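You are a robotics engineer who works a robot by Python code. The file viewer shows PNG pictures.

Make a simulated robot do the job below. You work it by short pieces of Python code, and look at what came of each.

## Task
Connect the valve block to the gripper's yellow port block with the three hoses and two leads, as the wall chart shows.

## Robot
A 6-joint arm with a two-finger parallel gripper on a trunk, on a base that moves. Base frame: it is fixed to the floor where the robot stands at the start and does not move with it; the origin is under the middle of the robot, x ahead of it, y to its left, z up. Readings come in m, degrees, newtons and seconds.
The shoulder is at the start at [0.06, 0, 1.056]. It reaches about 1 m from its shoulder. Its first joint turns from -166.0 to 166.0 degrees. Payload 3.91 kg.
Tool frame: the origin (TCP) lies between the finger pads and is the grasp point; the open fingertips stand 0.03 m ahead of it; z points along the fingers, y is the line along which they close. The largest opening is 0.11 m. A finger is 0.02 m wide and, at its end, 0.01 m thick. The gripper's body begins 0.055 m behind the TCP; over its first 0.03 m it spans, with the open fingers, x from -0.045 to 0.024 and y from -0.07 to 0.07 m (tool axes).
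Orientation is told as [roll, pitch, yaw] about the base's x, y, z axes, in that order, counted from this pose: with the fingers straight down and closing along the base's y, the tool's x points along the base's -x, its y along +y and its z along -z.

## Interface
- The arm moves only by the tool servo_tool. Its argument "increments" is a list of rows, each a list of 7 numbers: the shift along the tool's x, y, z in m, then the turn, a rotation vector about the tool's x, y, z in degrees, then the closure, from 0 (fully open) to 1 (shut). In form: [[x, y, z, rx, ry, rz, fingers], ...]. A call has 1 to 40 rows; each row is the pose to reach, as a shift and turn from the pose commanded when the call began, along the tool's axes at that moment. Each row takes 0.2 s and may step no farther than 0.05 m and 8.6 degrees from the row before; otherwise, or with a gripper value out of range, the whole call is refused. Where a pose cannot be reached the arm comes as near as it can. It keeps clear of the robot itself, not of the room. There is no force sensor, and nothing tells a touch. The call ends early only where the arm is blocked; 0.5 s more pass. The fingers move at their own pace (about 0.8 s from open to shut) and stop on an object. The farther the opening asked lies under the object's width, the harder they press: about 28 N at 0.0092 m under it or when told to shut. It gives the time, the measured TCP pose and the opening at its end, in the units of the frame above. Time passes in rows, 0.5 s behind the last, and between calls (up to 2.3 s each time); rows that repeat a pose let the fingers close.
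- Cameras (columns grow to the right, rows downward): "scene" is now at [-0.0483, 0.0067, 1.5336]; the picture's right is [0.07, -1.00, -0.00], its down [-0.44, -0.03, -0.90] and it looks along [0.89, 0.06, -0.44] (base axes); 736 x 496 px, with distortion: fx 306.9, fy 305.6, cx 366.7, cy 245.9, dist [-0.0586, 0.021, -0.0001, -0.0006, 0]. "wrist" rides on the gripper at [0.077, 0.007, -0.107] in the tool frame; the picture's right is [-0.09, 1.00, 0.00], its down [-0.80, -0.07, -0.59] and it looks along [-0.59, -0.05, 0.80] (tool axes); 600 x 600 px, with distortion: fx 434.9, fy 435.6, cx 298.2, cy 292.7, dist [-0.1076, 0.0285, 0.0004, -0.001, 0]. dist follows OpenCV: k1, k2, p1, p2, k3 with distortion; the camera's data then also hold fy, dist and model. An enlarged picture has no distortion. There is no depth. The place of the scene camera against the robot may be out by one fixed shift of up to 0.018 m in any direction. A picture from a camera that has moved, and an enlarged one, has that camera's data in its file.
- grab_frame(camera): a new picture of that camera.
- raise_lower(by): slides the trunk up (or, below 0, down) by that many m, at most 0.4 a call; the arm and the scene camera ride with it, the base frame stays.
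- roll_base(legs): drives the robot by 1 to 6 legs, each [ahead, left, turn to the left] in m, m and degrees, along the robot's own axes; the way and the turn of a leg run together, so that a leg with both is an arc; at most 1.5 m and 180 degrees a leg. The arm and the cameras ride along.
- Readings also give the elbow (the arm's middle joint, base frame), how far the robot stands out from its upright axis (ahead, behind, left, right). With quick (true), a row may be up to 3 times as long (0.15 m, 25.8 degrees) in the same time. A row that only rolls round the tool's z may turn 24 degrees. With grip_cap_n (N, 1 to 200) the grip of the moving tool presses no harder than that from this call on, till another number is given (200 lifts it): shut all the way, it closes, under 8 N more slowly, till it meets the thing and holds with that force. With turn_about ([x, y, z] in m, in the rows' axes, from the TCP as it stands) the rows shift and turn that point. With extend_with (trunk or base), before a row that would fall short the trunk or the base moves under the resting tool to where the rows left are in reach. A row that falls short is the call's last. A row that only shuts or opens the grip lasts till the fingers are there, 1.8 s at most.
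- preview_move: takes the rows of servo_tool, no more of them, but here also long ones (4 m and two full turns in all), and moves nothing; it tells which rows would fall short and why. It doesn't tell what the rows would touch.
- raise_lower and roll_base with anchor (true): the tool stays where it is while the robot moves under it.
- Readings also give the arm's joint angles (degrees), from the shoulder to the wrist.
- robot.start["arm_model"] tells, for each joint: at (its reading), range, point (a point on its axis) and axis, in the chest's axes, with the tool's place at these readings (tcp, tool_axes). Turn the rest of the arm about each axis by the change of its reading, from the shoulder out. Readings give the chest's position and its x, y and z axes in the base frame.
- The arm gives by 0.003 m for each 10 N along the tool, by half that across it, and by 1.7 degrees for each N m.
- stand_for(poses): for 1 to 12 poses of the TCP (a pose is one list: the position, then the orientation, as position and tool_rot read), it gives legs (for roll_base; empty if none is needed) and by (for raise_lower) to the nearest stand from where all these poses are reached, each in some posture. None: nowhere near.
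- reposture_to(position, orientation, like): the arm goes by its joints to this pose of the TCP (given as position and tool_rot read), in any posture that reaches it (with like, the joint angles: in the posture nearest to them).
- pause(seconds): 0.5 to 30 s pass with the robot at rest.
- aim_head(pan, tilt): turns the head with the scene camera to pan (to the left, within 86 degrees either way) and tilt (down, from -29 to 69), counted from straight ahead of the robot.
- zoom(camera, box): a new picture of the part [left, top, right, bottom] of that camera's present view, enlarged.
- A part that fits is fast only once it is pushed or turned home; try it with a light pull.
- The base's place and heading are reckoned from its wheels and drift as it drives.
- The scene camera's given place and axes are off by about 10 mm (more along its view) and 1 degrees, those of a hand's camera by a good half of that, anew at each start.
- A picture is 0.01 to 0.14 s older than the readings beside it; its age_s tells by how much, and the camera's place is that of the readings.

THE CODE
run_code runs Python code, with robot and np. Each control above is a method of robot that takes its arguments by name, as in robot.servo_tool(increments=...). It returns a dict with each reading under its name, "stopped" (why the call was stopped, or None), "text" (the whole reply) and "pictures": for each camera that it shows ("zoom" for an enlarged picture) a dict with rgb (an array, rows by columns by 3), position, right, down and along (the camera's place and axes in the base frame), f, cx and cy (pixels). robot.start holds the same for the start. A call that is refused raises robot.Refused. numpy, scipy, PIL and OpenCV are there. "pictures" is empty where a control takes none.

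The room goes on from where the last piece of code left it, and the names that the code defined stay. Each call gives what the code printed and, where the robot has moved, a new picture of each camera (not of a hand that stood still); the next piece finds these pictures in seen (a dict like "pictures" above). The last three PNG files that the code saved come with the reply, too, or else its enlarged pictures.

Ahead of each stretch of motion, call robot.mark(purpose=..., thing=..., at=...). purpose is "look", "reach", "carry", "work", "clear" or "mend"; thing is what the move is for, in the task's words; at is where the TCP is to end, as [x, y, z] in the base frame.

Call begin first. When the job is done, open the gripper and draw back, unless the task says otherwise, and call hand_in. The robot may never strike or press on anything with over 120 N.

Request:
begin()

```text
The code runs in /workdir/runs/start0.
clock: 0.0
position: [0.3296, -0.3606, 1.1492]
tool_rot: [0.1, 0.0, -0.1]
width: 0.1099
joint angles: [44.9, 20.1, 0.0, 81.6, 0.0, 78.2, -44.9]
elbow: [0.1285, -0.073, 1.4768]
trunk travel left (down, up): [-0.471, 0.069]
robot x, y, heading: [0.0022, -0.0022, -0.1]
stands out: [0.426, 0.28, 0.28, 0.43]
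chest position: [0.0009, -0.0019, 1.0559]
chest axes: [[1.0, 0.0, -0.0004], [0.0, 1.0, 0.001], [0.0004, -0.001, 1.0]]
head pan, tilt: [3.9, 26.3]
at 0 s; pictures: scene, wrist
```

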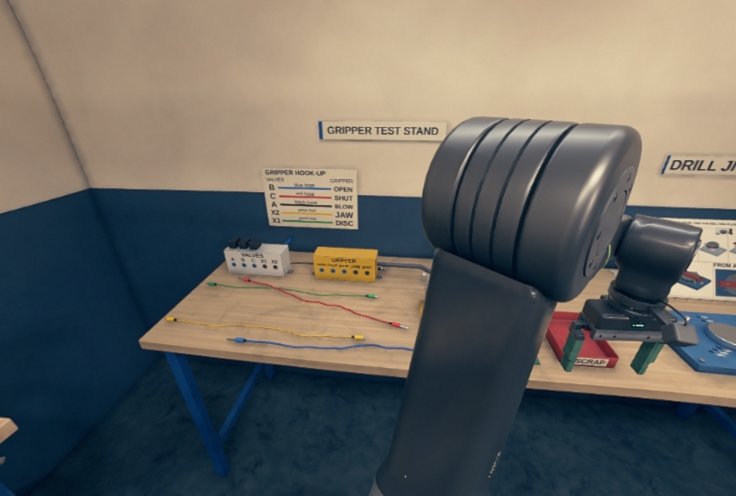

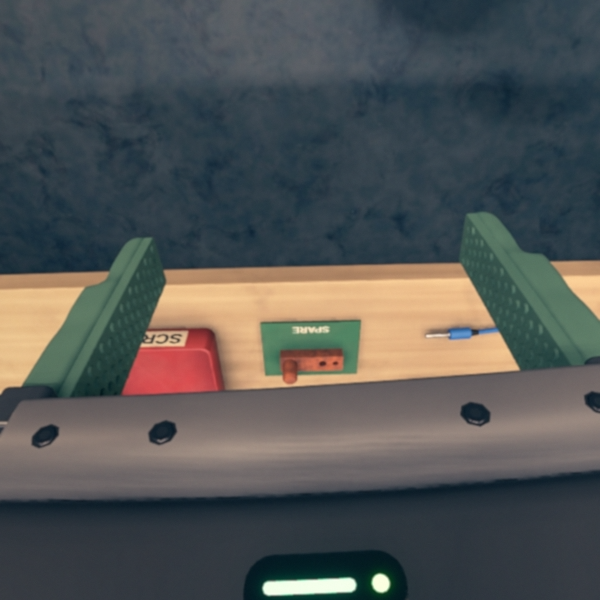

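```python
print(robot.start.keys())
print(robot.start['text'])
print(robot.start['arm_model'])
for k,v in robot.start['pictures'].items():
    print(k,{a:b for a,b in v.items() if a!='rgb'})
r=robot.zoom(camera='scene',box=[250,155,370,235])
r=robot.zoom(camera='scene',box=[210,225,390,295])
r=robot.zoom(camera='scene',box=[130,220,440,400])
print(r['text'])
print({a:b for a,b in r['pictures']['zoom'].items() if a!='rgb'})
```

```text
dict_keys(['stopped', 'text', 'clock', 'position', 'tool_rot', 'width', 'joint angles', 'elbow', 'trunk travel left (down, up)', 'robot x, y, heading', 'stands out', 'chest position', 'chest axes', 'head pan, tilt', 'pictures', 'arm_model'])
clock: 0.0
position: [0.3296, -0.3606, 1.1492]
tool_rot: [0.1, 0.0, -0.1]
width: 0.1099
joint angles: [44.9, 20.1, 0.0, 81.6, 0.0, 78.2, -44.9]
elbow: [0.1285, -0.073, 1.4768]
trunk travel left (down, up): [-0.471, 0.069]
robot x, y, heading: [0.0022, -0.0022, -0.1]
stands out: [0.426, 0.28, 0.28, 0.43]
chest position: [0.0009, -0.0019, 1.0559]
chest axes: [[1.0, 0.0, -0.0004], [0.0, 1.0, 0.001], [0.0004, -0.001, 1.0]]
head pan, tilt: [3.9, 26.3]
{'at': [44.86, 20.11, 0.0, 81.65, 0.0, 78.25, -44.86], 'range': [[-164.0, 164.0], [-84.0, 118.0], [0.0, 0.0], [2.0, 152.0], [-164.0, 164.0], [-115.0, 115.0], [-172.0, 172.0]], 'point': [[0.0597, 0.0009, -0.1799], [0.0596, 0.001, 0.0001], [0.091, -0.0301, 0.1213], [0.131, -0.0697, 0.4212], [0.2037, -0.1422, 0.3489], [0.3277, -0.3574, 0.2993], [0.3277, -0.3575, 0.2293]], 'axis': [[0.0004, -0.001, -1.0], [0.7054, 0.7088, -0.0004], [0.0, 0.0, 0.0], [0.7054, 0.7088, -0.0004], [0.694, -0.6908, -0.2028], [0.7054, 0.7088, -0.0005], [0.0003, -0.001, -1.0]], 'slides': [False, False, False, False, False, False, False], 'tcp': [0.3278, -0.3576, 0.0943], 'tool_axes': [[-1.0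, 0.0, -0.0003], [0.0, 1.0, -0.001], [0.0003, -0.001, -1.0]]}
scene {'position': array([-0.0483,  0.0067,  1.5336]), 'right': array([ 0.0676, -0.9977, -0.001 ]), 'down': array([-0.4428, -0.0291, -0.8961]), 'along': array([ 0.894 ,  0.061 , -0.4438]), 'f': 306.9, 'cx': 366.7, 'cy': 245.9, 'fy': 305.6, 'dist': array([-0.0586,  0.021 , -0.0001, -0.0006,  0.    ]), 'model': 'radial', 'age_s': 0.033}
wrist {'position': array([ 0.2512, -0.3525,  1.257 ]), 'right': array([0.0891, 0.996 , 0.0019]), 'down': array([ 0.8012, -0.0728,  0.5939]), 'along': array([ 0.5916, -0.0514, -0.8045]), 'f': 434.9, 'cx': 298.2, 'cy': 292.7, 'fy': 435.6, 'dist': array([-0.1076,  0.0285,  0.0004, -0.001 ,  0.    ]), 'model': 'radial', 'age_s': 0.042}
2.30 times; it has an f, cx and cy of its own
{'position': array([-0.0483,  0.0067,  1.5336]), 'right': array([ 0.0676, -0.9977, -0.001 ]), 'down': array([-0.4428, -0.0291, -0.8961]), 'along': array([ 0.894 ,  0.061 , -0.4438]), 'f': 706.6, 'cx': 564.1, 'cy': 95.7, 'age_s': 0.033}
at 0 s; pictures: 002_zoom.png, 003_zoom.png, 004_zoom.png
```

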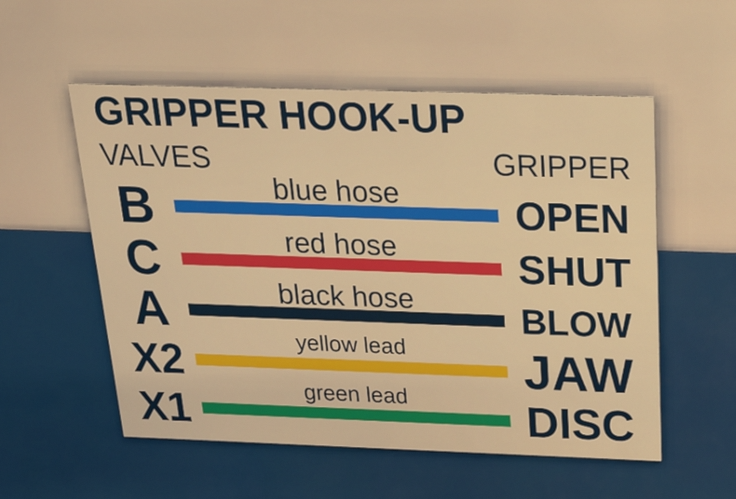

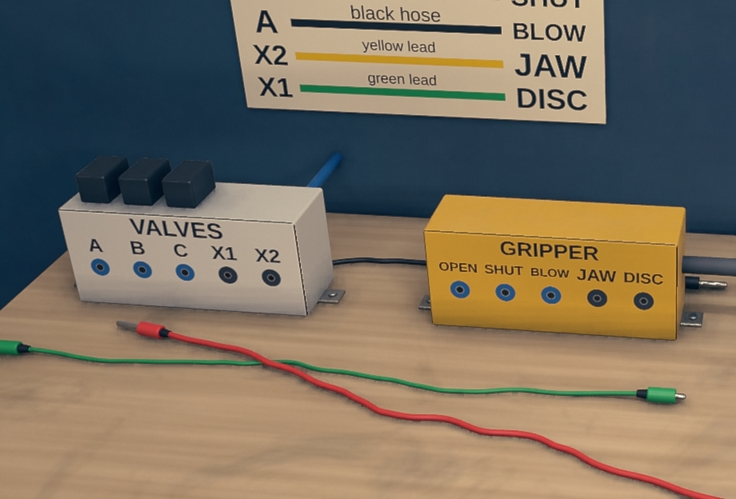

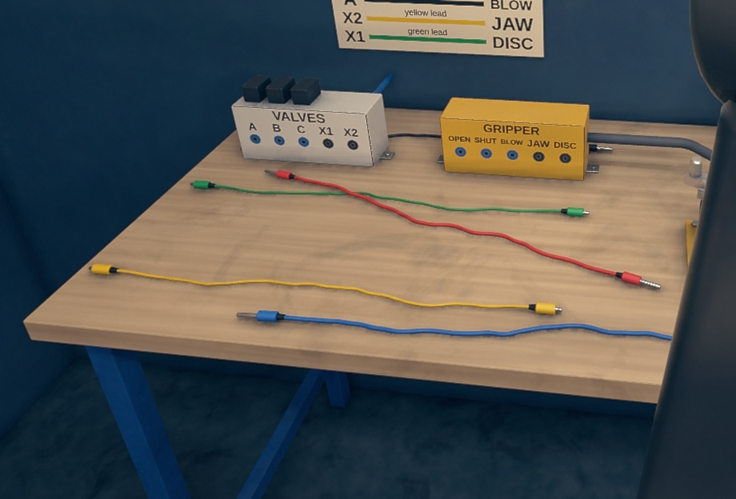

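```python
r=robot.zoom(camera='scene',box=[350,235,450,305])
r=robot.zoom(camera='scene',box=[195,230,315,310])
r=robot.zoom(camera='scene',box=[520,140,736,400])
```

```text
at 0 s; pictures: 005_zoom.png, 006_zoom.png, 007_zoom.png
```

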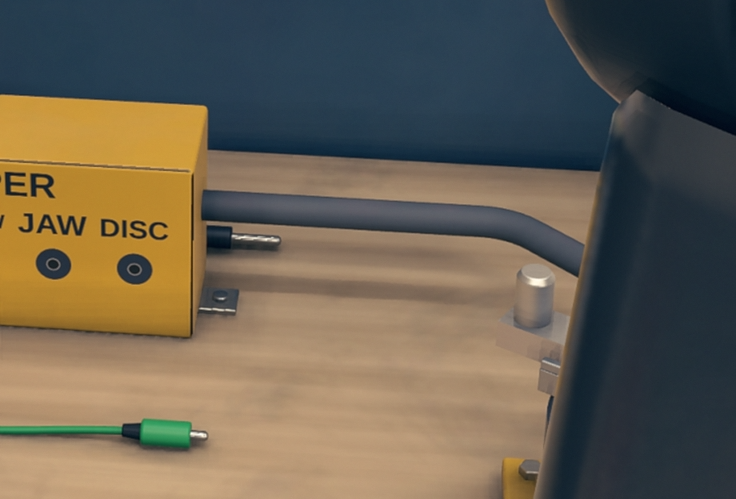

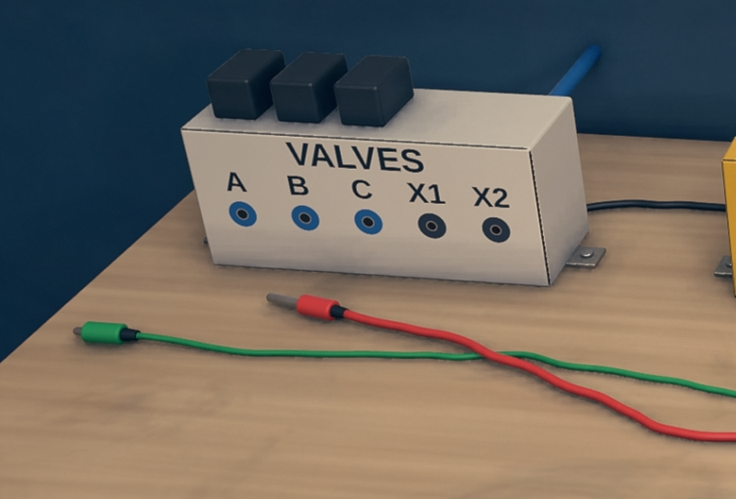

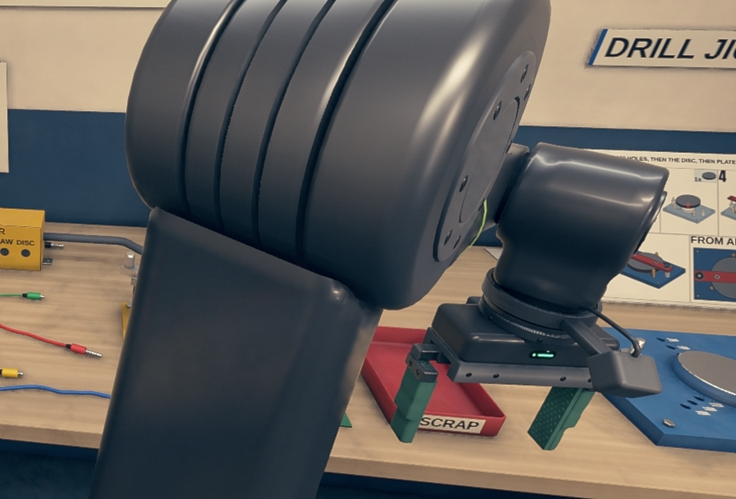

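```python
import numpy as np, cv2
from PIL import Image
from scipy.spatial.transform import Rotation as Rot
np.set_printoptions(precision=4,suppress=True,linewidth=160)
def ray(c,u,v):
    if 'dist' in c and c.get('dist') is not None and np.any(np.array(c['dist'])!=0):
        K=np.array([[c['f'],0,c['cx']],[0,c.get('fy',c['f']),c['cy']],[0,0,1.]])
        p=cv2.undistortPointsIter(np.array([[[u,v]]],float),K,np.array(c['dist'],float),None,None,(3,50,1e-9))[0,0]
    else:
        p=[(u-c['cx'])/c['f'],(v-c['cy'])/c.get('fy',c['f'])]
    d=np.array(c['along'])+p[0]*np.array(c['right'])+p[1]*np.array(c['down'])
    return np.array(c['position'],float),d/np.linalg.norm(d)
def onz(c,u,v,z):
    o,d=ray(c,u,v); return o+d*(z-o[2])/d[2]
def onplane(c,u,v,p0,n):
    o,d=ray(c,u,v); return o+d*((np.array(p0)-o)@n)/(d@n)
def proj(c,P):
    P=np.atleast_2d(P)-np.array(c['position'])
    Q=np.c_[P@np.array(c['right']),P@np.array(c['down']),P@np.array(c['along'])]
    K=np.array([[c['f'],0,c['cx']],[0,c.get('fy',c['f']),c['cy']],[0,0,1.]])
    D=np.array(c['dist'],float) if c.get('dist') is not None else np.zeros(5)
    return cv2.projectPoints(Q,np.zeros(3),np.zeros(3),K,D)[0][:,0]
def tri(rays):
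    A=np.zeros((3,3));b=np.zeros(3)
    for o,d in rays:
        M=np.eye(3)-np.outer(d,d);A+=M;b+=M@o
    p=np.linalg.solve(A,b)
    return p,[float(np.linalg.norm(np.cross(p-o,d))) for o,d in rays]
def zoom(cam,box):
    return robot.zoom(camera=cam,box=[int(b) for b in box])['pictures']['zoom']
S0=robot.start['pictures']['scene'];W0=robot.start['pictures']['wrist']
zs=zoom('scene',[520,320,640,400])
zw=zoom('wrist',[110,240,380,420])
zw2=zoom('wrist',[400,280,520,400])
```

```text
at 0 s; pictures: 008_zoom.png, 009_zoom.png, 010_zoom.png
```

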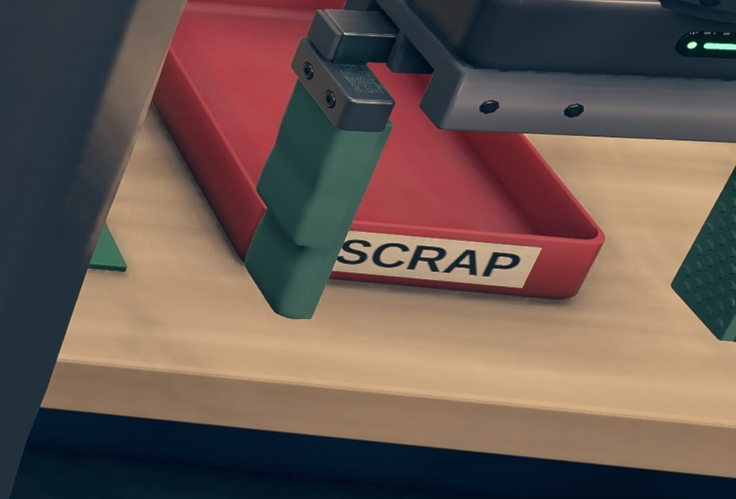

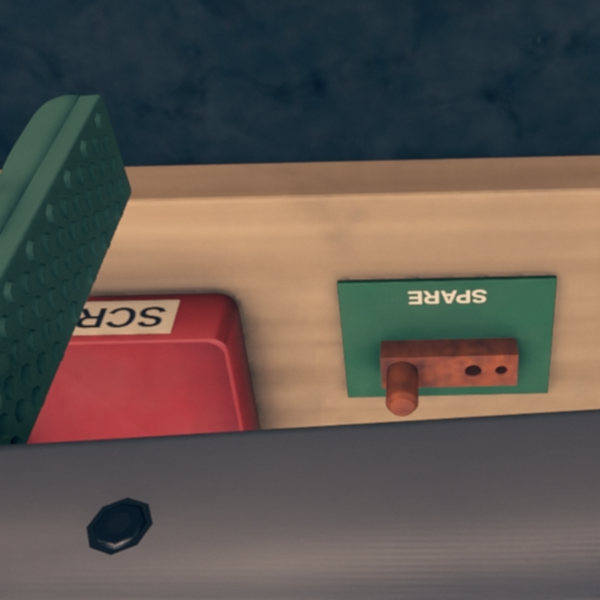

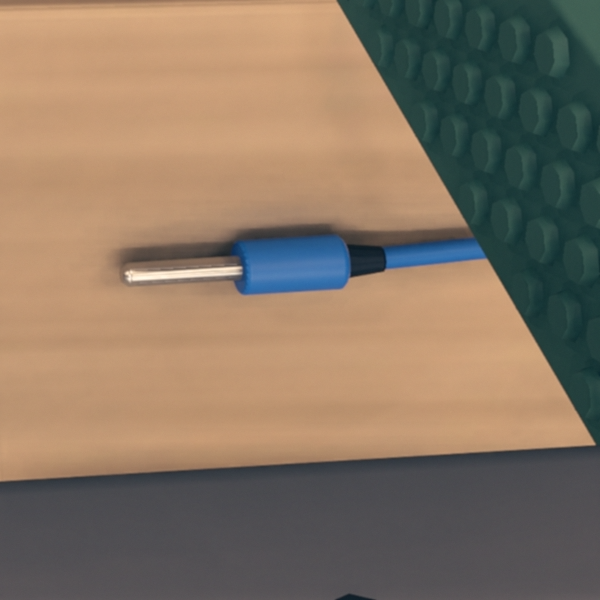

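```python
for a,b in [((125,267),(338,281)),((354,253),(152,316)),((389,255),(121,318))]:
    print(tri([ray(zs,*a),ray(zw,*b)]))
```

```text
(array([ 0.5637, -0.4217,  0.8856]), [0.0016387109956125547, 0.001638710995612567])
(array([ 0.5573, -0.5126,  0.9092]), [0.0009500317610452397, 0.0009500317610451941])
(array([ 0.5589, -0.5292,  0.9074]), [0.0010019532636262249, 0.001001953263626358])
at 0 s; pictures: none, as the robot has not moved
```

```python
ZT=0.885
zb=zoom('scene',[210,225,390,295])
za=zoom('scene',[130,220,440,400])
def P(n,c,u,v,z=ZT): 
    p=onz(c,u,v,z);print(n,p);return p
vfl=P('valve FL',zb,81,301);vfr=P('valve FR',zb,305,315);P('valve BR',zb,332,281)
yfl=P('yel FL',zb,433,324);yfr=P('yel FR',zb,676,340)
for n,(u,v) in dict(A=(100,267),B=(142,269),C=(184,271),X1=(228,274),X2=(271,277)).items():
    nn=np.cross(vfr-vfl,[0,0,1]);print(n,onplane(zb,u,v,vfl,nn))
print('top',onplane(zb,294,222,vfl,nn),onplane(zb,59,209,vfl,nn))
for n,(u,v) in dict(OPEN=(459,289),SHUT=(505,292),BLOW=(551,295),JAW=(597,297),DISC=(643,301)).items():
    nn=np.cross(yfr-yfl,[0,0,1]);print(n,onplane(zb,u,v,yfl,nn))
print('top',onplane(zb,682,247,yfl,nn),onplane(zb,425,231,yfl,nn))
z=ZT+0.007
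P('black tip',zb,727,285,z);P('black neck',zb,699,283,z);P('black mid',zb,380,260,z)
P('green L',za,201,185,z);P('green R',za,575,212,z)
P('red L',za,286,175,z);P('red R',za,631,279,z)
P('yel L',za,101,269,z);P('yel R',za,545,308,z)
P('blue L',za,267,316,z);P('blue R',zw2,294,264,z);P('blue R tip',zw2,122,273,z);P('blue R neck',zw2,240,268,z);P('blue R rear',zw2,347,262,z);P('blue R boot',zw2,386,259,z)
P('w1',zw2,294,237,z);P('w2',zw2,294,292,z);
P('table FL',za,24,320);P('table F',za,660,386);P('table BL',za,238,131);P('table B',za,420,110);P('table B',za,700,126)
```

```text
valve FL [0.9746 0.6397 0.885 ]
valve FR [0.9636 0.4075 0.885 ]
valve BR [1.0299 0.4001 0.885 ]
yel FL [0.9557 0.2784 0.885 ]
yel FR [0.9431 0.0419 0.885 ]
A [0.9732 0.6112 0.926 ]
B [0.9711 0.5677 0.9266]
C [0.9691 0.5245 0.9272]
X1 [0.967  0.4798 0.9267]
X2 [0.9649 0.4364 0.9262]
top [0.9635 0.4052 0.9884] [0.9746 0.64   0.9886]
OPEN [0.9542 0.2497 0.9265]
SHUT [0.9518 0.2051 0.9263]
BLOW [0.9494 0.1608 0.9262]
JAW [0.9471 0.1169 0.9272]
DISC [0.9448 0.0734 0.9259]
top [0.9429 0.0375 0.9861] [0.9557 0.2781 0.9874]
black tip [ 1.0368 -0.0057  0.892 ]
black neck [1.0389 0.0227 0.892 ]
black mid [1.0642 0.3582 0.892 ]
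green L [0.8778 0.6638 0.892 ]
green R [0.8438 0.051  0.892 ]
red L [0.9162 0.5379 0.892 ]
red R [ 0.6969 -0.0322  0.892 ]
yel L [0.669  0.6917 0.892 ]
yel R [0.6348 0.078  0.892 ]
blue L [0.5975 0.4252 0.892 ]
blue R [ 0.5937 -0.1965  0.892 ]
blue R tip [ 0.5929 -0.2371  0.892 ]
blue R neck [ 0.5939 -0.2092  0.892 ]
blue R rear [ 0.5943 -0.184   0.892 ]
blue R boot [ 0.5941 -0.1749  0.892 ]
w1 [ 0.5851 -0.1977  0.892 ]
w2 [ 0.6029 -0.1953  0.892 ]
table FL [0.5774 0.7328 0.885 ]
table F [ 0.5278 -0.0623  0.885 ]
table BL [1.0688 0.6977 0.885 ]
table B [1.1756 0.3774 0.885 ]
table B [ 1.1456 -0.171   0.885 ]
at 0 s; pictures: 011_zoom.png, 012_zoom.png
```

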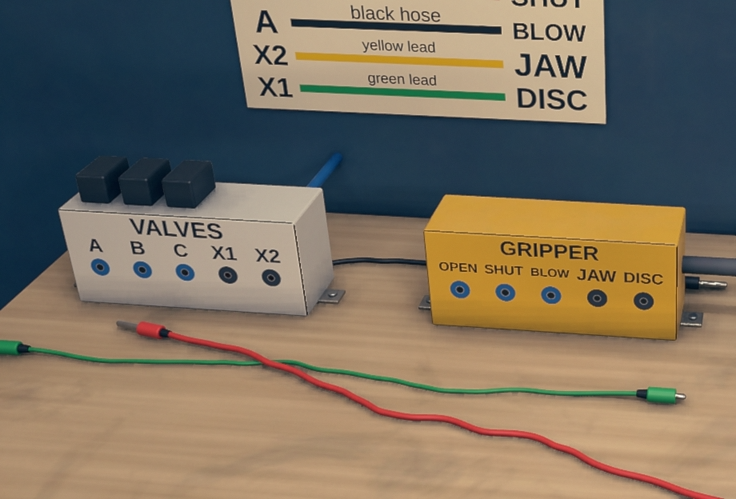

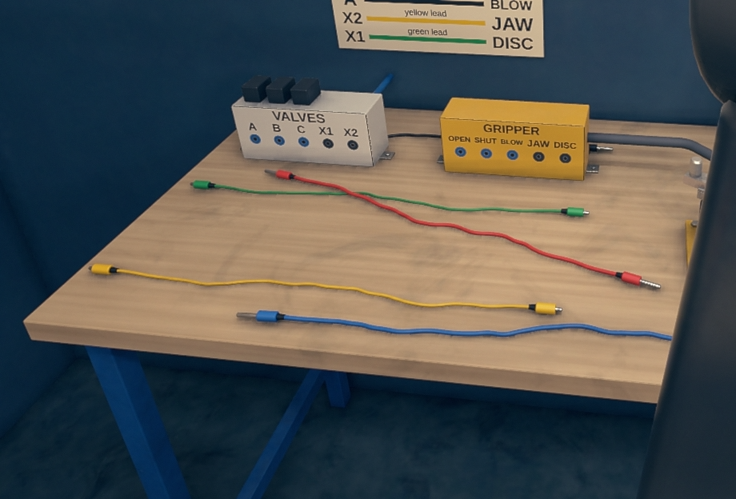

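```python
print(onz(S0,18,427,0.885),onz(S0,18,427,0.75))
print('leg foot',onz(S0,222,474,0),onz(S0,270,378,0))
robot.mark(purpose='look',thing='floor room in front of the bench',at=[0.33,-0.36,1.149])
r=robot.aim_head(pan=40,tilt=52)
print(r['text'])
```

```text
[0.3053 0.8019 0.885 ] [0.3788 0.9674 0.75  ]
leg foot [0.6524 0.7155 0.    ] [1.1943 0.6797 0.    ]
clock: 1.4
position: [0.3299, -0.3607, 1.1497]
tool_rot: [0.1, 0.0, -0.1]
width: 0.1099
joint angles: [44.9, 20.2, 0.0, 81.5, 0.0, 78.4, -44.9]
elbow: [0.1285, -0.073, 1.4768]
trunk travel left (down, up): [-0.471, 0.069]
robot x, y, heading: [0.0022, -0.0022, -0.1]
stands out: [0.426, 0.28, 0.28, 0.43]
chest position: [0.0009, -0.0019, 1.0559]
chest axes: [[1.0, 0.0, -0.0003], [0.0, 1.0, 0.001], [0.0003, -0.001, 1.0]]
head pan, tilt: [40.0, 52.1]
at 1 s; pictures: scene, wrist
```

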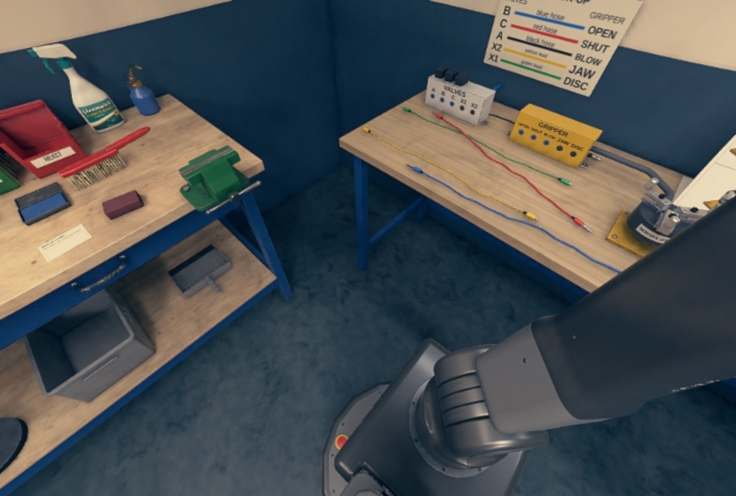

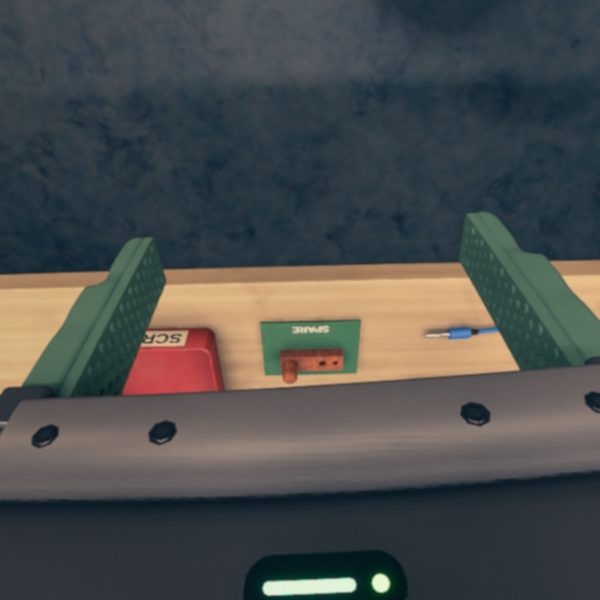

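```python
S1=seen['scene']
print({a:b for a,b in S1.items() if a!='rgb'})
for n,uv in dict(sideFR=(263,160),side2=(0,305),vise=(260,182),benchFL=(340,139),benchF=(590,284),plate=(607,238),plate2=(622,211)).items(): print(n,onz(S1,*uv,0.885))
print(onz(S1,289,297,0),onz(S1,362,268,0))
print('chest corner',onz(S1,430,340,0.876),onz(S1,430,340,0.85),onz(S1,335,462,0.876))
z1=zoom('scene',[560,120,736,290])
z2=zoom('scene',[400,55,620,195])
z3=zoom('scene',[280,300,560,496])
```

```text
{'position': array([-0.0964,  0.06  ,  1.4842]), 'right': array([ 0.6431, -0.7658, -0.001 ]), 'down': array([-0.6042, -0.5066, -0.6151]), 'along': array([ 0.4705,  0.3961, -0.7885]), 'f': 306.9, 'cx': 366.7, 'cy': 245.9, 'fy': 305.6, 'dist': array([-0.0586,  0.021 , -0.0001, -0.0006,  0.    ]), 'model': 'radial', 'age_s': 0.048}
sideFR [0.3164 0.8427 0.885 ]
side2 [-0.3923  0.8789  0.885 ]
vise [0.2426 0.7621 0.885 ]
benchFL [0.5608 0.7325 0.885 ]
benchF [ 0.5072 -0.1072  0.885 ]
plate [ 0.6835 -0.1021  0.885 ]
plate2 [ 0.8195 -0.1101  0.885 ]
[0.2454 0.9019 0.    ] [0.6465 0.7214 0.    ]
chest corner [0.1623 0.1094 0.876 ] [0.1734 0.1115 0.85  ] [-0.1141  0.1139  0.876 ]
at 1 s; pictures: 015_zoom.png, 016_zoom.png, 017_zoom.png
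```

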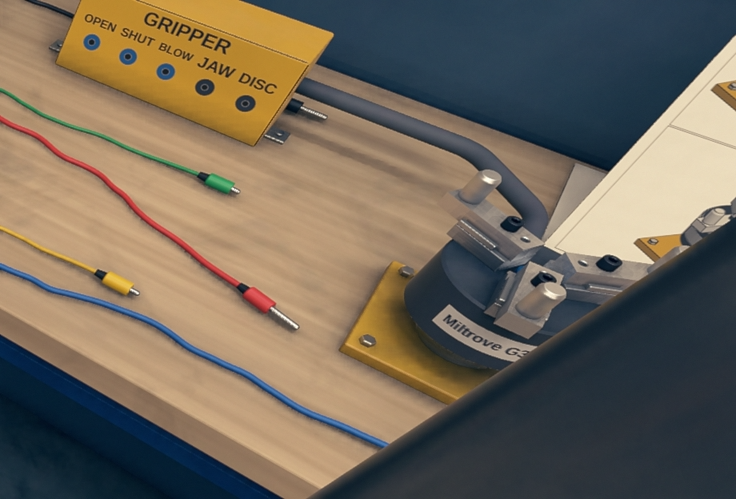

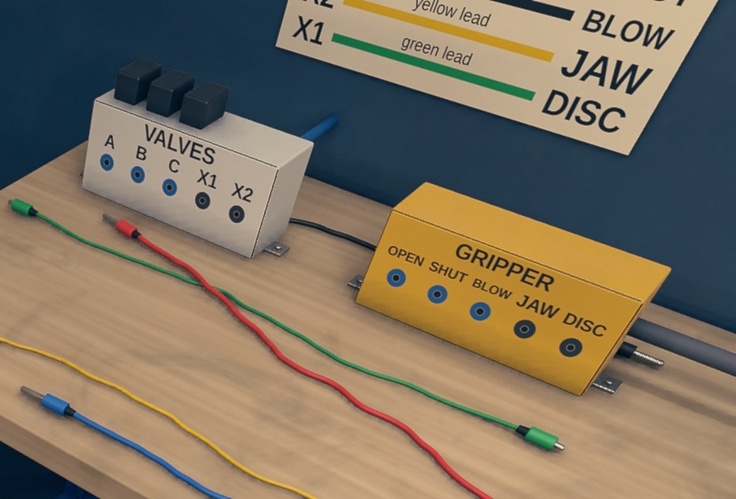

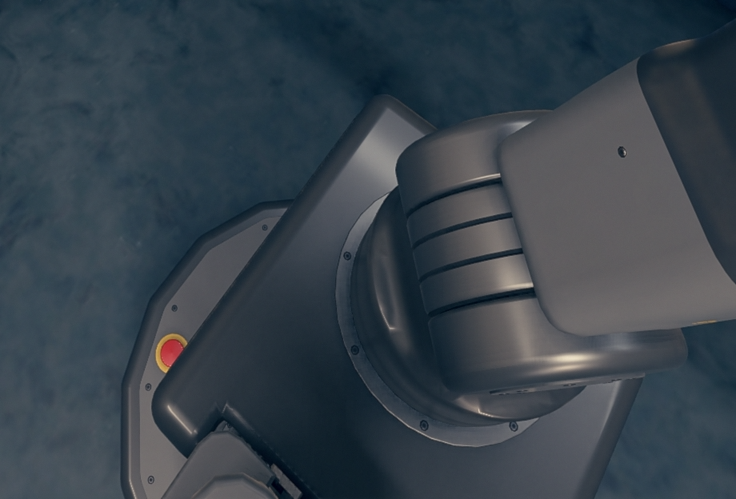

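```python
from scipy.optimize import least_squares
AM=robot.start['arm_model']
R0=np.array([[-1,0,0],[0,1,0],[0,0,-1.]]).T
def Rrpy(rpy): return Rot.from_euler('xyz',rpy,degrees=True).as_matrix()@R0
def rpyR(R): return Rot.from_matrix(R@R0.T).as_euler('xyz',degrees=True)
def Rt(yaw,tilt,roll=0):
    return (Rot.from_euler('z',yaw,degrees=True)*Rot.from_euler('x',roll,degrees=True)*Rot.from_euler('y',-tilt,degrees=True)).as_matrix()@R0
JI=[0,1,3,4,5,6]
def fk(q,pts=False):
    R=np.eye(3);t=np.zeros(3);out=[]
    for i in JI:
        a=np.array(AM['axis'][i]);a=a/np.linalg.norm(a);p=np.array(AM['point'][i])
        out.append(R@p+t)
        Ri=Rot.from_rotvec(a*np.radians(q[i]-AM['at'][i])).as_matrix()
        t=R@(p-Ri@p)+t;R=R@Ri
    P_=R@np.array(AM['tcp'])+t;RR=R@np.array(AM['tool_axes']).T
    return (P_,RR,out) if pts else (P_,RR)
def ik(p,R,chest,q0=None,head=0):
    Rc=Rot.from_euler('z',head,degrees=True).as_matrix()
    pl=Rc.T@(np.array(p)-chest);Rl=Rc.T@R
    if q0 is None:
        a=-np.degrees(np.arctan2(pl[1],pl[0]-0.06));q0=[a,40,0,60,0,70,0]
    lo=np.array([AM['range'][i][0] for i in JI]);hi=np.array([AM['range'][i][1] for i in JI])
    def f(x):
        q=np.zeros(7);q[JI]=x;a,b=fk(q)
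        return np.r_[(a-pl)*100,Rot.from_matrix(b@Rl.T).as_rotvec()*20]
    s=least_squares(f,np.clip(np.array(q0,float)[JI],lo+.1,hi-.1),bounds=(lo,hi))
    q=np.zeros(7);q[JI]=s.x
    return q,np.linalg.norm(s.fun)
poses={'greenL':([.868,.655,.915],90,20),'greenR':([.834,.06,.915],-90,20),'redL':([.905,.53,.915],65,20),'redR':([.69,-.02,.915],-110,20),
'yelL':([.66,.68,.915],90,20),'yelR':([.625,.09,.915],-90,20),'bluL':([.59,.415,.915],90,20),'bluR':([.59,-.185,.915],-90,20),
'A':([.94,.61,.95],-3,20),'DISC':([.91,.07,.95],-3,20),'blkmid':([1.06,.34,.915],-90,0),'blkR':([1.04,.04,.915],-90,20),'blkL':([1.07,.64,.915],90,20),'blkLhi':([1.0,.6,1.1],90,20),'look':([1.08,.34,1.12],90,0)}
for ch in [(0.28,0.26,1.056),(0.30,0.26,1.0)]:
    print(ch)
    for n,(p,y,t) in poses.items():
        q,e=ik(p,Rt(y,t),np.array(ch));print('  ',n,q.round(0),round(e,2))
```

```text
(0.28, 0.26, 1.056)
   greenL [-37.  56.   0.  61.  20.  52. -64.] 0.0
   greenR [  8.  47.   0.  91. -30.  43. 104.] 0.0
   redL [-27.  52.   0.  71.  18.  43. -50.] 0.0
   redR [ 23.  41.   0. 106. -34.  37. 115.] 0.0
   yelL [-55.  43.   0.  90.  22.  33. -52.] 0.0
   yelR [ 13.  32.   0. 130. -56.  24. 130.] 0.0
   bluL [-29.  27.   0. 122.  41.  27. -96.] 0.0
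   bluR [ 49.  42.   0. 103. -34.  24.  70.] 0.0
   A [-39.  56.   0.  62. -18.  49.  52.] 0.0
   DISC [ 14.  45.   0.  80.   6.  35. -15.] 0.0
   blkmid [-11.  69.   0.  35.   0.  76. 101.] 0.0
   blkR [  7.  69.   0.  41. -21.  69.  90.] 0.0
   blkL [-27.  84.   0.   2.  18.  84. -63.] 0.29
   blkLhi [-27.  59.   0.  24.  18.  88. -62.] 0.0
   look [-11.  69.   0.   2.   0. 109. -79.] 0.06
(0.3, 0.26, 1.0)
   greenL [-38.  50.   0.  63.  19.  56. -61.] 0.0
   greenR [  9.  40.   0.  93. -27.  48. 100.] 0.0
   redL [-28.  45.   0.  74.  17.  46. -47.] 0.0
   redR [ 23.  32.   0. 107. -29.  44. 109.] 0.0
   yelL [-57.  36.   0.  91.  18.  38. -46.] 0.0
   yelR [ 10.  20.   0. 129. -38.  33. 112.] 0.0
   bluL [-33.  14.   0. 123.  30.  35. -81.] 0.0
   bluR [ 51.  35.   0. 101. -25.  31.  59.] 0.0
   A [-40.  50.   0.  63. -17.  53.  52.] 0.0
   DISC [ 14.  38.   0.  81.   6.  41. -15.] 0.0
   blkmid [-12.  63.   0.  39.   0.  78. 102.] 0.0
   blkR [  8.  63.   0.  45. -21.  71.  89.] 0.0
   blkL [-28.  77.   0.   8.  18.  85. -62.] 0.0
   blkLhi [-28.  55.   0.  23.  18.  92. -60.] 0.0
   look [-11.  65.   0.   2.   0. 113. -79.] 0.24
at 1 s; pictures: none, as the robot has not moved
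```

```python
robot.mark(purpose='reach',thing='hoses and leads on the bench',at=[0.64,-0.08,1.149])
r=robot.roll_base(legs=[[0.305,0.28,0]])
print(r['text'])
robot.mark(purpose='look',thing='valve block, port block, hoses and leads',at=[0.64,-0.08,1.149])
r=robot.aim_head(pan=3,tilt=44)
print(r['text'])
```

```text
clock: 4.1
position: [0.6387, -0.0781, 1.1494]
tool_rot: [0.1, 0.0, 0.2]
width: 0.1099
joint angles: [44.9, 20.2, 0.0, 81.6, 0.0, 78.3, -44.9]
elbow: [0.4374, 0.2119, 1.4756]
trunk travel left (down, up): [-0.471, 0.069]
robot x, y, heading: [0.3039, 0.2818, 0.2]
stands out: [0.426, 0.28, 0.28, 0.431]
chest position: [0.308, 0.2799, 1.0551]
chest axes: [[1.0, 0.0046, -0.0001], [-0.0046, 1.0, 0.0012], [0.0001, -0.0012, 1.0]]
head pan, tilt: [40.0, 52.1]
clock: 5.5
position: [0.639, -0.0776, 1.1494]
tool_rot: [0.1, 0.0, 0.3]
width: 0.1099
joint angles: [44.9, 20.2, 0.0, 81.6, 0.0, 78.3, -44.9]
elbow: [0.4374, 0.2119, 1.4756]
trunk travel left (down, up): [-0.471, 0.069]
robot x, y, heading: [0.3039, 0.2819, 0.2]
stands out: [0.426, 0.28, 0.28, 0.43]
chest position: [0.3083, 0.2802, 1.0551]
chest axes: [[1.0, 0.0046, -0.0004], [-0.0046, 1.0, 0.001], [0.0004, -0.001, 1.0]]
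head pan, tilt: [3.0, 44.0]
at 6 s; pictures: scene, wrist
```

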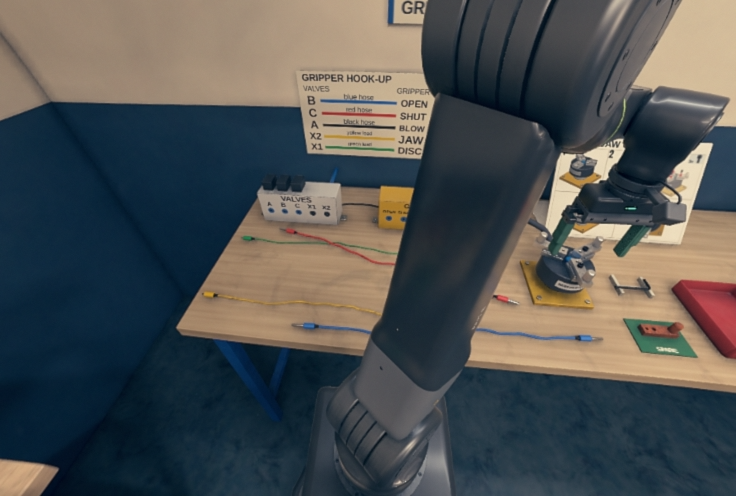

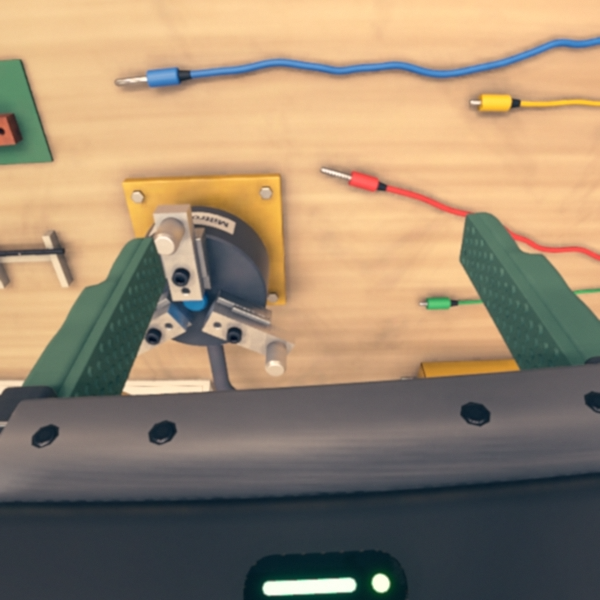

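```python
S2=seen['scene'];W2=seen['wrist'];r2=r
s2a=zoom('scene',[235,160,415,280])
s2b=zoom('scene',[485,270,625,365])
w2a=zoom('wrist',[300,80,540,320])
```

```text
at 6 s; pictures: 021_zoom.png, 022_zoom.png, 023_zoom.png
```

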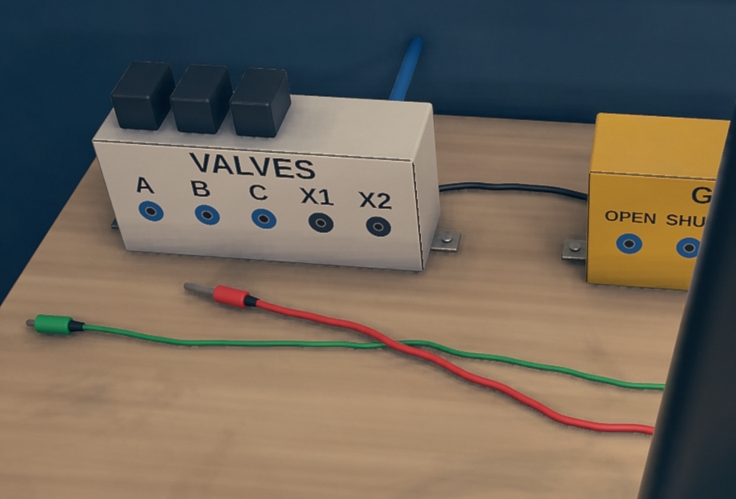

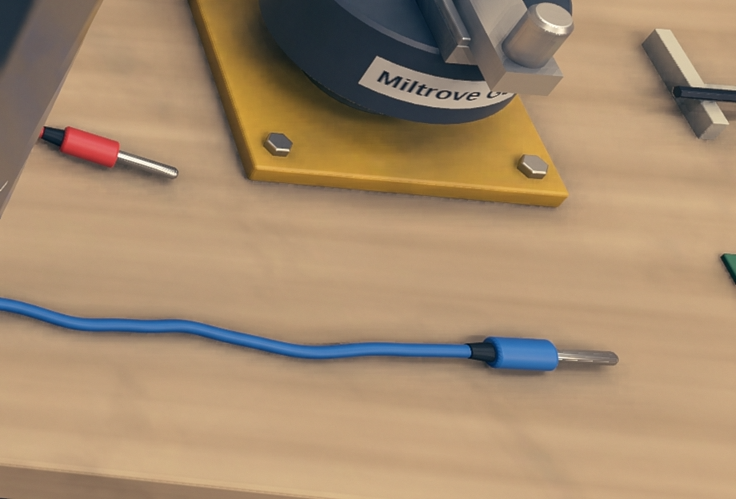

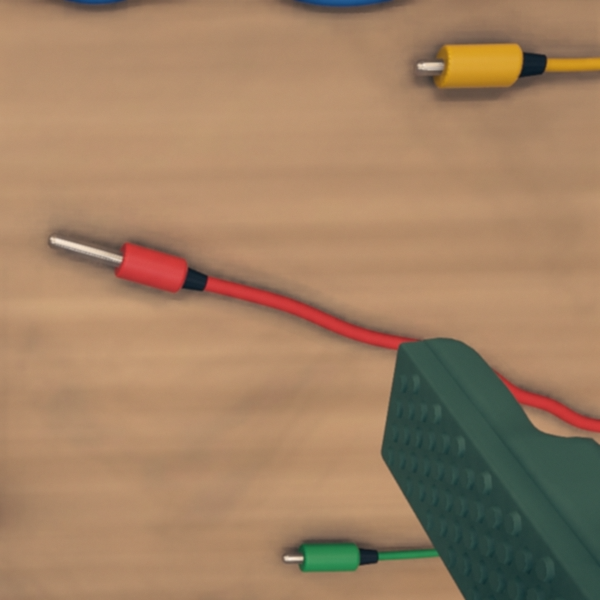

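```python
w2b=zoom('wrist',[100,25,200,125])
w2c=zoom('wrist',[385,280,505,400])
s2c=zoom('scene',[170,270,340,350])
```

```text
at 6 s; pictures: 024_zoom.png, 025_zoom.png, 026_zoom.png
```

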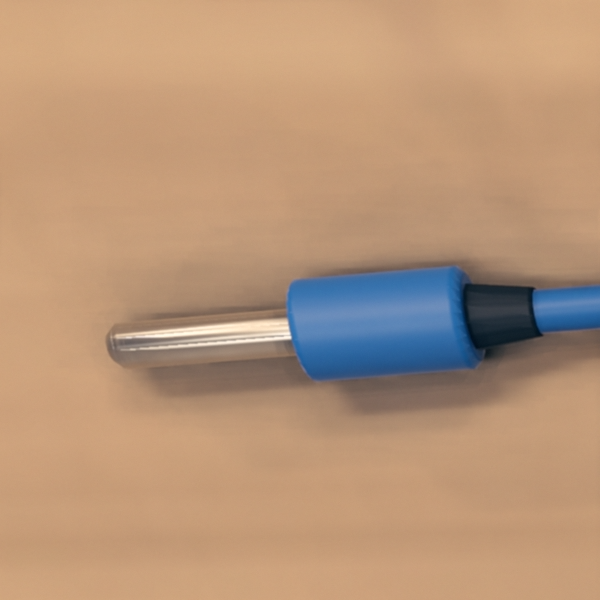

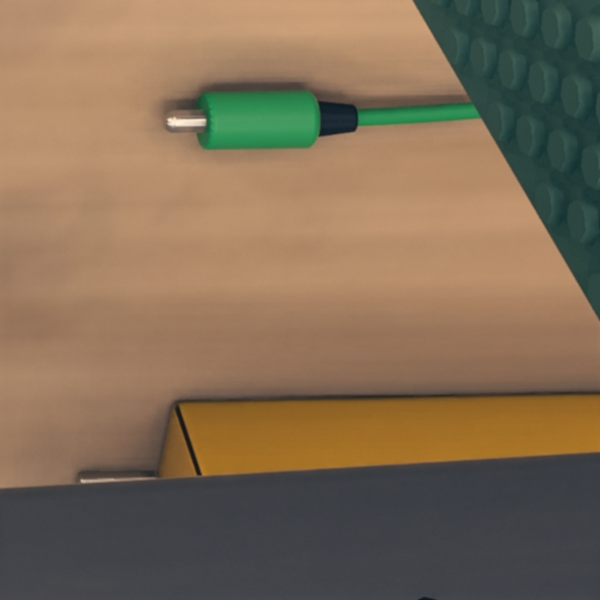

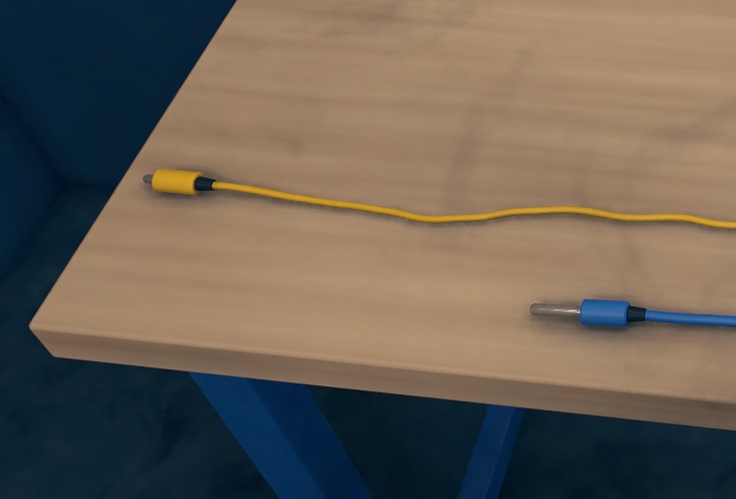

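```python
print('blue tip',tri([ray(s2b,617,358),ray(w2b,107,346)]), tri([ray(zw2,122,273),ray(w2b,107,346)]))
print('blue boot',tri([ray(s2b,470,351),ray(w2b,537,311)]), tri([ray(zw2,386,259),ray(w2b,537,311)]))
print('red tip',tri([ray(s2b,177,173),ray(w2a,50,240)]))
print('red neck',tri([ray(s2b,117,154),ray(w2a,121,260)]))
z=0.893
for n,uv in dict(tip=(107,346),neck=(297,331),rear=(474,317),boot=(537,311),w1=(375,272),w2=(386,376),p1=(200,316),p2=(203,361),c1=(570,288),c2=(572,330)).items(): print(n,onz(w2b,*uv,z))
for n,uv in dict(tip=(166,122),neck=(203,121),rear=(318,120),boot=(357,118),w1=(260,92),w2=(260,149)).items(): print('g',n,onz(w2c,*uv,z))
fl=zoom('wrist',[100,215,200,315]);fr=zoom('wrist',[430,190,530,290])
```

```text
blue tip (array([ 0.6115, -0.2261,  0.879 ]), [0.0032278942541337494, 0.003227894254133975]) (array([ 0.6156, -0.2289,  0.8671]), [0.000634853414419484, 0.0006348534144192805])
blue boot (array([ 0.6113, -0.1616,  0.8805]), [0.003840856083587502, 0.0038408560835876586]) (array([ 0.6164, -0.1626,  0.8676]), [0.0007563151776797492, 0.0007563151776796795])
red tip (array([ 0.6997, -0.0614,  0.8826]), [0.0031613546347458218, 0.003161354634745871])
red neck (array([ 0.7093, -0.0351,  0.8833]), [0.0032970092877393354, 0.0032970092877393467])
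tip [ 0.6116 -0.2178  0.893 ]
neck [ 0.612  -0.1904  0.893 ]
rear [ 0.6123 -0.165   0.893 ]
boot [ 0.6123 -0.1559  0.893 ]
w1 [ 0.6056 -0.1773  0.893 ]
w2 [ 0.6188 -0.1794  0.893 ]
p1 [ 0.609  -0.2034  0.893 ]
p2 [ 0.6147 -0.2049  0.893 ]
c1 [ 0.6099 -0.1507  0.893 ]
c2 [ 0.6151 -0.1516  0.893 ]
g tip [0.8544 0.0368 0.893 ]
g neck [0.8549 0.045  0.893 ]
g rear [0.8568 0.0706 0.893 ]
g boot [0.8569 0.0791 0.893 ]
g w1 [0.8478 0.0568 0.893 ]
g w2 [0.864  0.0586 0.893 ]
at 6 s; pictures: 027_zoom.png, 028_zoom.png
```

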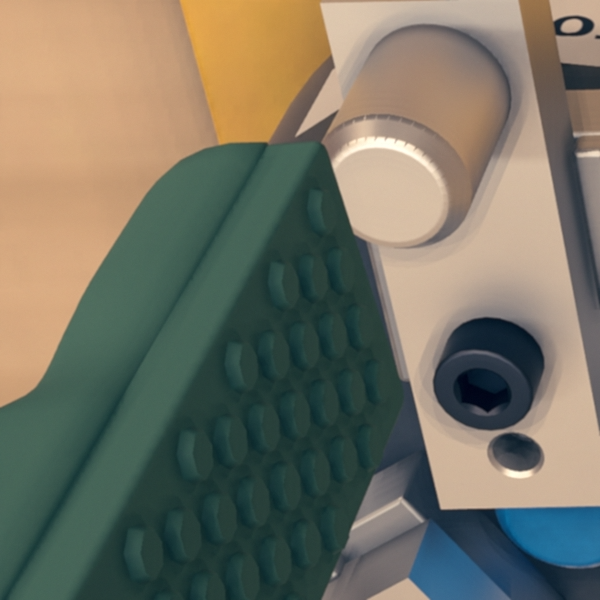

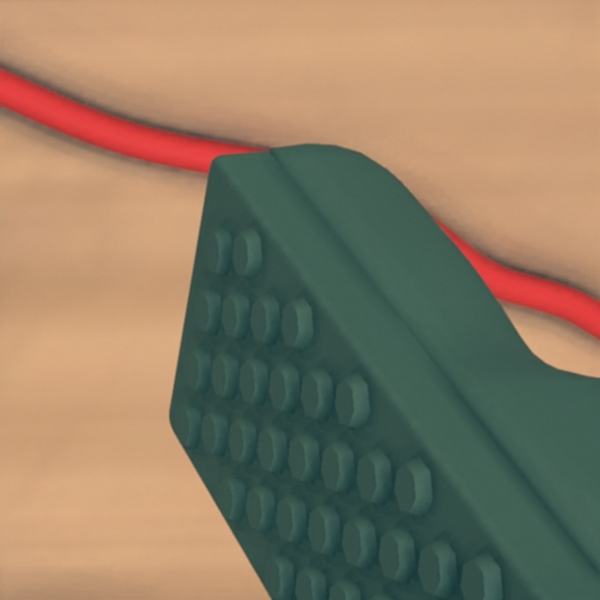

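```python
def camT(c): return np.array(c['position'],float),np.array([c['right'],c['down'],c['along']],float).T
for rr,c in [(robot.start,W0),(r2,W2)]:
    p=np.array(rr['position']);R=Rrpy(rr['tool_rot']);o,Rc=camT(c)
    print(R.T@(o-p),'\n',R.T@Rc)
p=np.array(r2['position']);R=Rrpy(r2['tool_rot'])
for c,pt,uv in [(fr,(.01,.055,.03),(215,156)),(fr,(-.01,.055,.03),(169,418)),(fl,(.01,-.055,.03),(320,142)),(fl,(-.01,-.055,.03),(404,405))]:
    print(proj(c,p+R@np.array(pt)),uv,c['f'])
print(robot.preview_move(increments=[[0,0,0.05,0,0,0,0]])['text'])
```

```text
[ 0.0784  0.0082 -0.1078] 
 [[-0.0874 -0.8013 -0.5917]
 [ 0.9962 -0.0704 -0.0518]
 [-0.0002 -0.594   0.8044]]
[ 0.0771  0.0087 -0.1066] 
 [[-0.0885 -0.8016 -0.5912]
 [ 0.9961 -0.0718 -0.0517]
 [-0.001  -0.5935  0.8048]]
[[112.5008  99.6059]] (215, 156) 2425.1
[[ 75.864  381.6756]] (169, 418) 2425.1
[[224.5465  91.5   ]] (320, 142) 2500.5
[[319.1163 361.6346]] (404, 405) 2500.5
every row is in reach
at 6 s; pictures: scene, wrist
```

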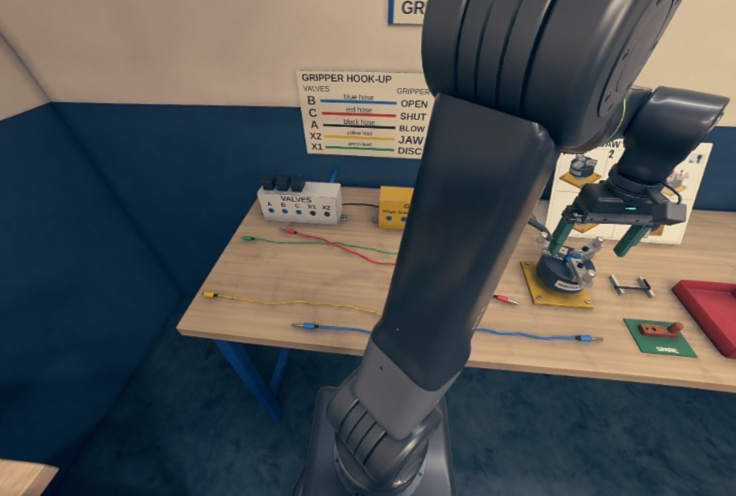

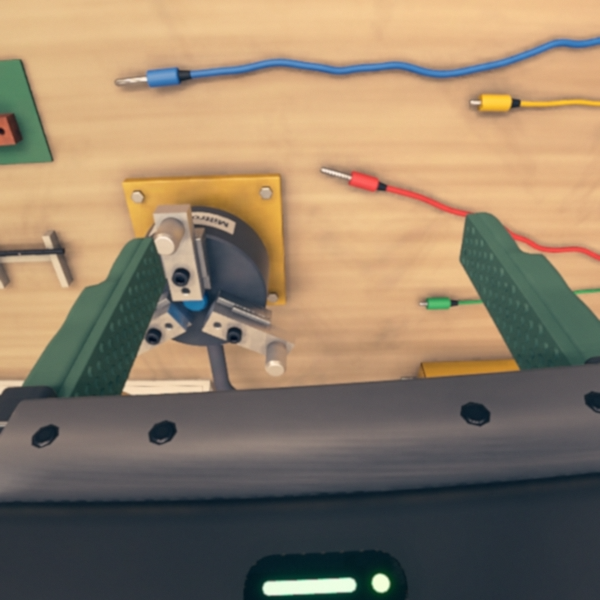

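```python
from scipy.spatial.transform import Slerp
from scipy.interpolate import PchipInterpolator
class St: pass
st=St(); st.p=np.array([0.6388,-0.0778,1.1494]); st.R=Rrpy([0.05,0,0.25]); st.c=0.0; st.log=[]
def clo(w): return float(np.clip(1-w/0.11,0,1))
def plan(wps,v=0.045,w=8.0,ease=True,vend=None):
    # wps: list of (p,R,closure); smooth path from the commanded pose through them
    ps=np.array([st.p]+[np.array(a[0],float) for a in wps]);Rs=[st.R]+[a[1] for a in wps];cs=[st.c]+[a[2] for a in wps]
    seg=[max(np.linalg.norm(ps[i+1]-ps[i])/v,np.degrees(Rot.from_matrix(Rs[i].T@Rs[i+1]).magnitude())/w,1e-3) for i in range(len(wps))]
    s=np.r_[0,np.cumsum(seg)]
    fp=PchipInterpolator(s,ps) if len(wps)>1 else (lambda t: ps[0]+(ps[1]-ps[0])*t/s[-1])
    sl=Slerp(s,Rot.from_matrix(np.array(Rs)))
    tt=np.linspace(0,s[-1],600);PP=np.array([fp(t) for t in tt]);RR=sl(tt)
    d=np.maximum(np.linalg.norm(np.diff(PP,axis=0),axis=1)/v,np.degrees((RR[:-1].inv()*RR[1:]).magnitude())/w)+1e-9
    L=np.r_[0,np.cumsum(d)];T=L[-1]
    if ease and T>1.5:
        n=int(np.ceil(T+1.1));wt=np.ones(n);wt[0]=0.55;wt[-1]=0.35
    else:
        n=max(1,int(np.ceil(T)));wt=np.ones(n)
    u=np.cumsum(wt)/wt.sum()*T;ts=np.clip(np.interp(u,L,tt),0,s[-1]);ts[-1]=s[-1]
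    return [(np.array(fp(t)),sl([t]).as_matrix()[0],float(np.interp(t,s,cs))) for t in ts]
def torows(poses):
    return [list(map(float,np.r_[st.R.T@(p-st.p),np.degrees(Rot.from_matrix(st.R.T@R).as_rotvec()),c])) for p,R,c in poses]
def check(poses):
    q=np.array(st.q) if hasattr(st,'q') else None;out=[]
    for p,R,c in poses:
        q,e=ik(p,R,np.array(st.chest),q,0.26);out.append(np.r_[q[JI],e])
    out=np.array(out);print('q min',out.min(0).round(1),'max',out.max(0).round(1))
    print(robot.preview_move(increments=torows(poses))['text'])
def run(poses,**kw):
    r=robot.servo_tool(increments=torows(poses),**kw)
    st.p,st.R,st.c=poses[-1]
    after(r);return r
def after(r):
    st.r=r;st.q=r['joint angles'];st.chest=r['chest position']
    st.mp=np.array(r['position']);st.mR=Rrpy(r['tool_rot'])
    st.log.append((st.p.copy(),st.R.copy(),{k:v for k,v in r.items() if k!='pictures'}))
    print('t',r['clock'],'pos',r['position'],'rot',r['tool_rot'],'w',r['width'],'q',r['joint angles'],'chest',r['chest position'])
    print('  meas-cmd mm',((st.mp-st.p)*1000).round(1),'deg',np.degrees(Rot.from_matrix(st.mR@st.R.T).as_rotvec()).round(2),'stopped:',r['stopped'])
    if r['stopped'] or 'short' in r['text']: print(r['text'])
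st.q=r2['joint angles'];st.chest=r2['chest position']
Rg=Rt(-110,20);pc=np.array([0.7138,-0.023,0.882])
pre=pc-Rg[:,2]*0.025+np.array([0,0,0.11])
pl=plan([(pre,Rg,clo(0.05))]);print(len(pl),pre);check(pl)
robot.mark(purpose='reach',thing='red hose, right plug',at=pre.tolist())
r=run(pl)
print(r['pictures'].keys())
```

```text
16 [ 0.7167 -0.015   1.0155]
q min [ 24.3  19.8  82.3 -25.6  51.4 -40.3   0. ] max [ 44.4  29.8  99.8  -0.1  76.7 102.1   0. ]
every row is in reach
t 10.0 pos [0.7156, -0.0138, 1.0152] rot [0.2, -19.8, -110.1] w 0.0498 q [24.2, 29.6, 0.0, 100.0, -25.6, 51.8, 102.4] chest [0.3076, 0.2806, 1.0554]
  meas-cmd mm [-1.1  1.2 -0.3] deg [ 0.12 -0.25 -0.03] stopped: None
dict_keys([])
at 10 s; pictures: scene, wrist
```

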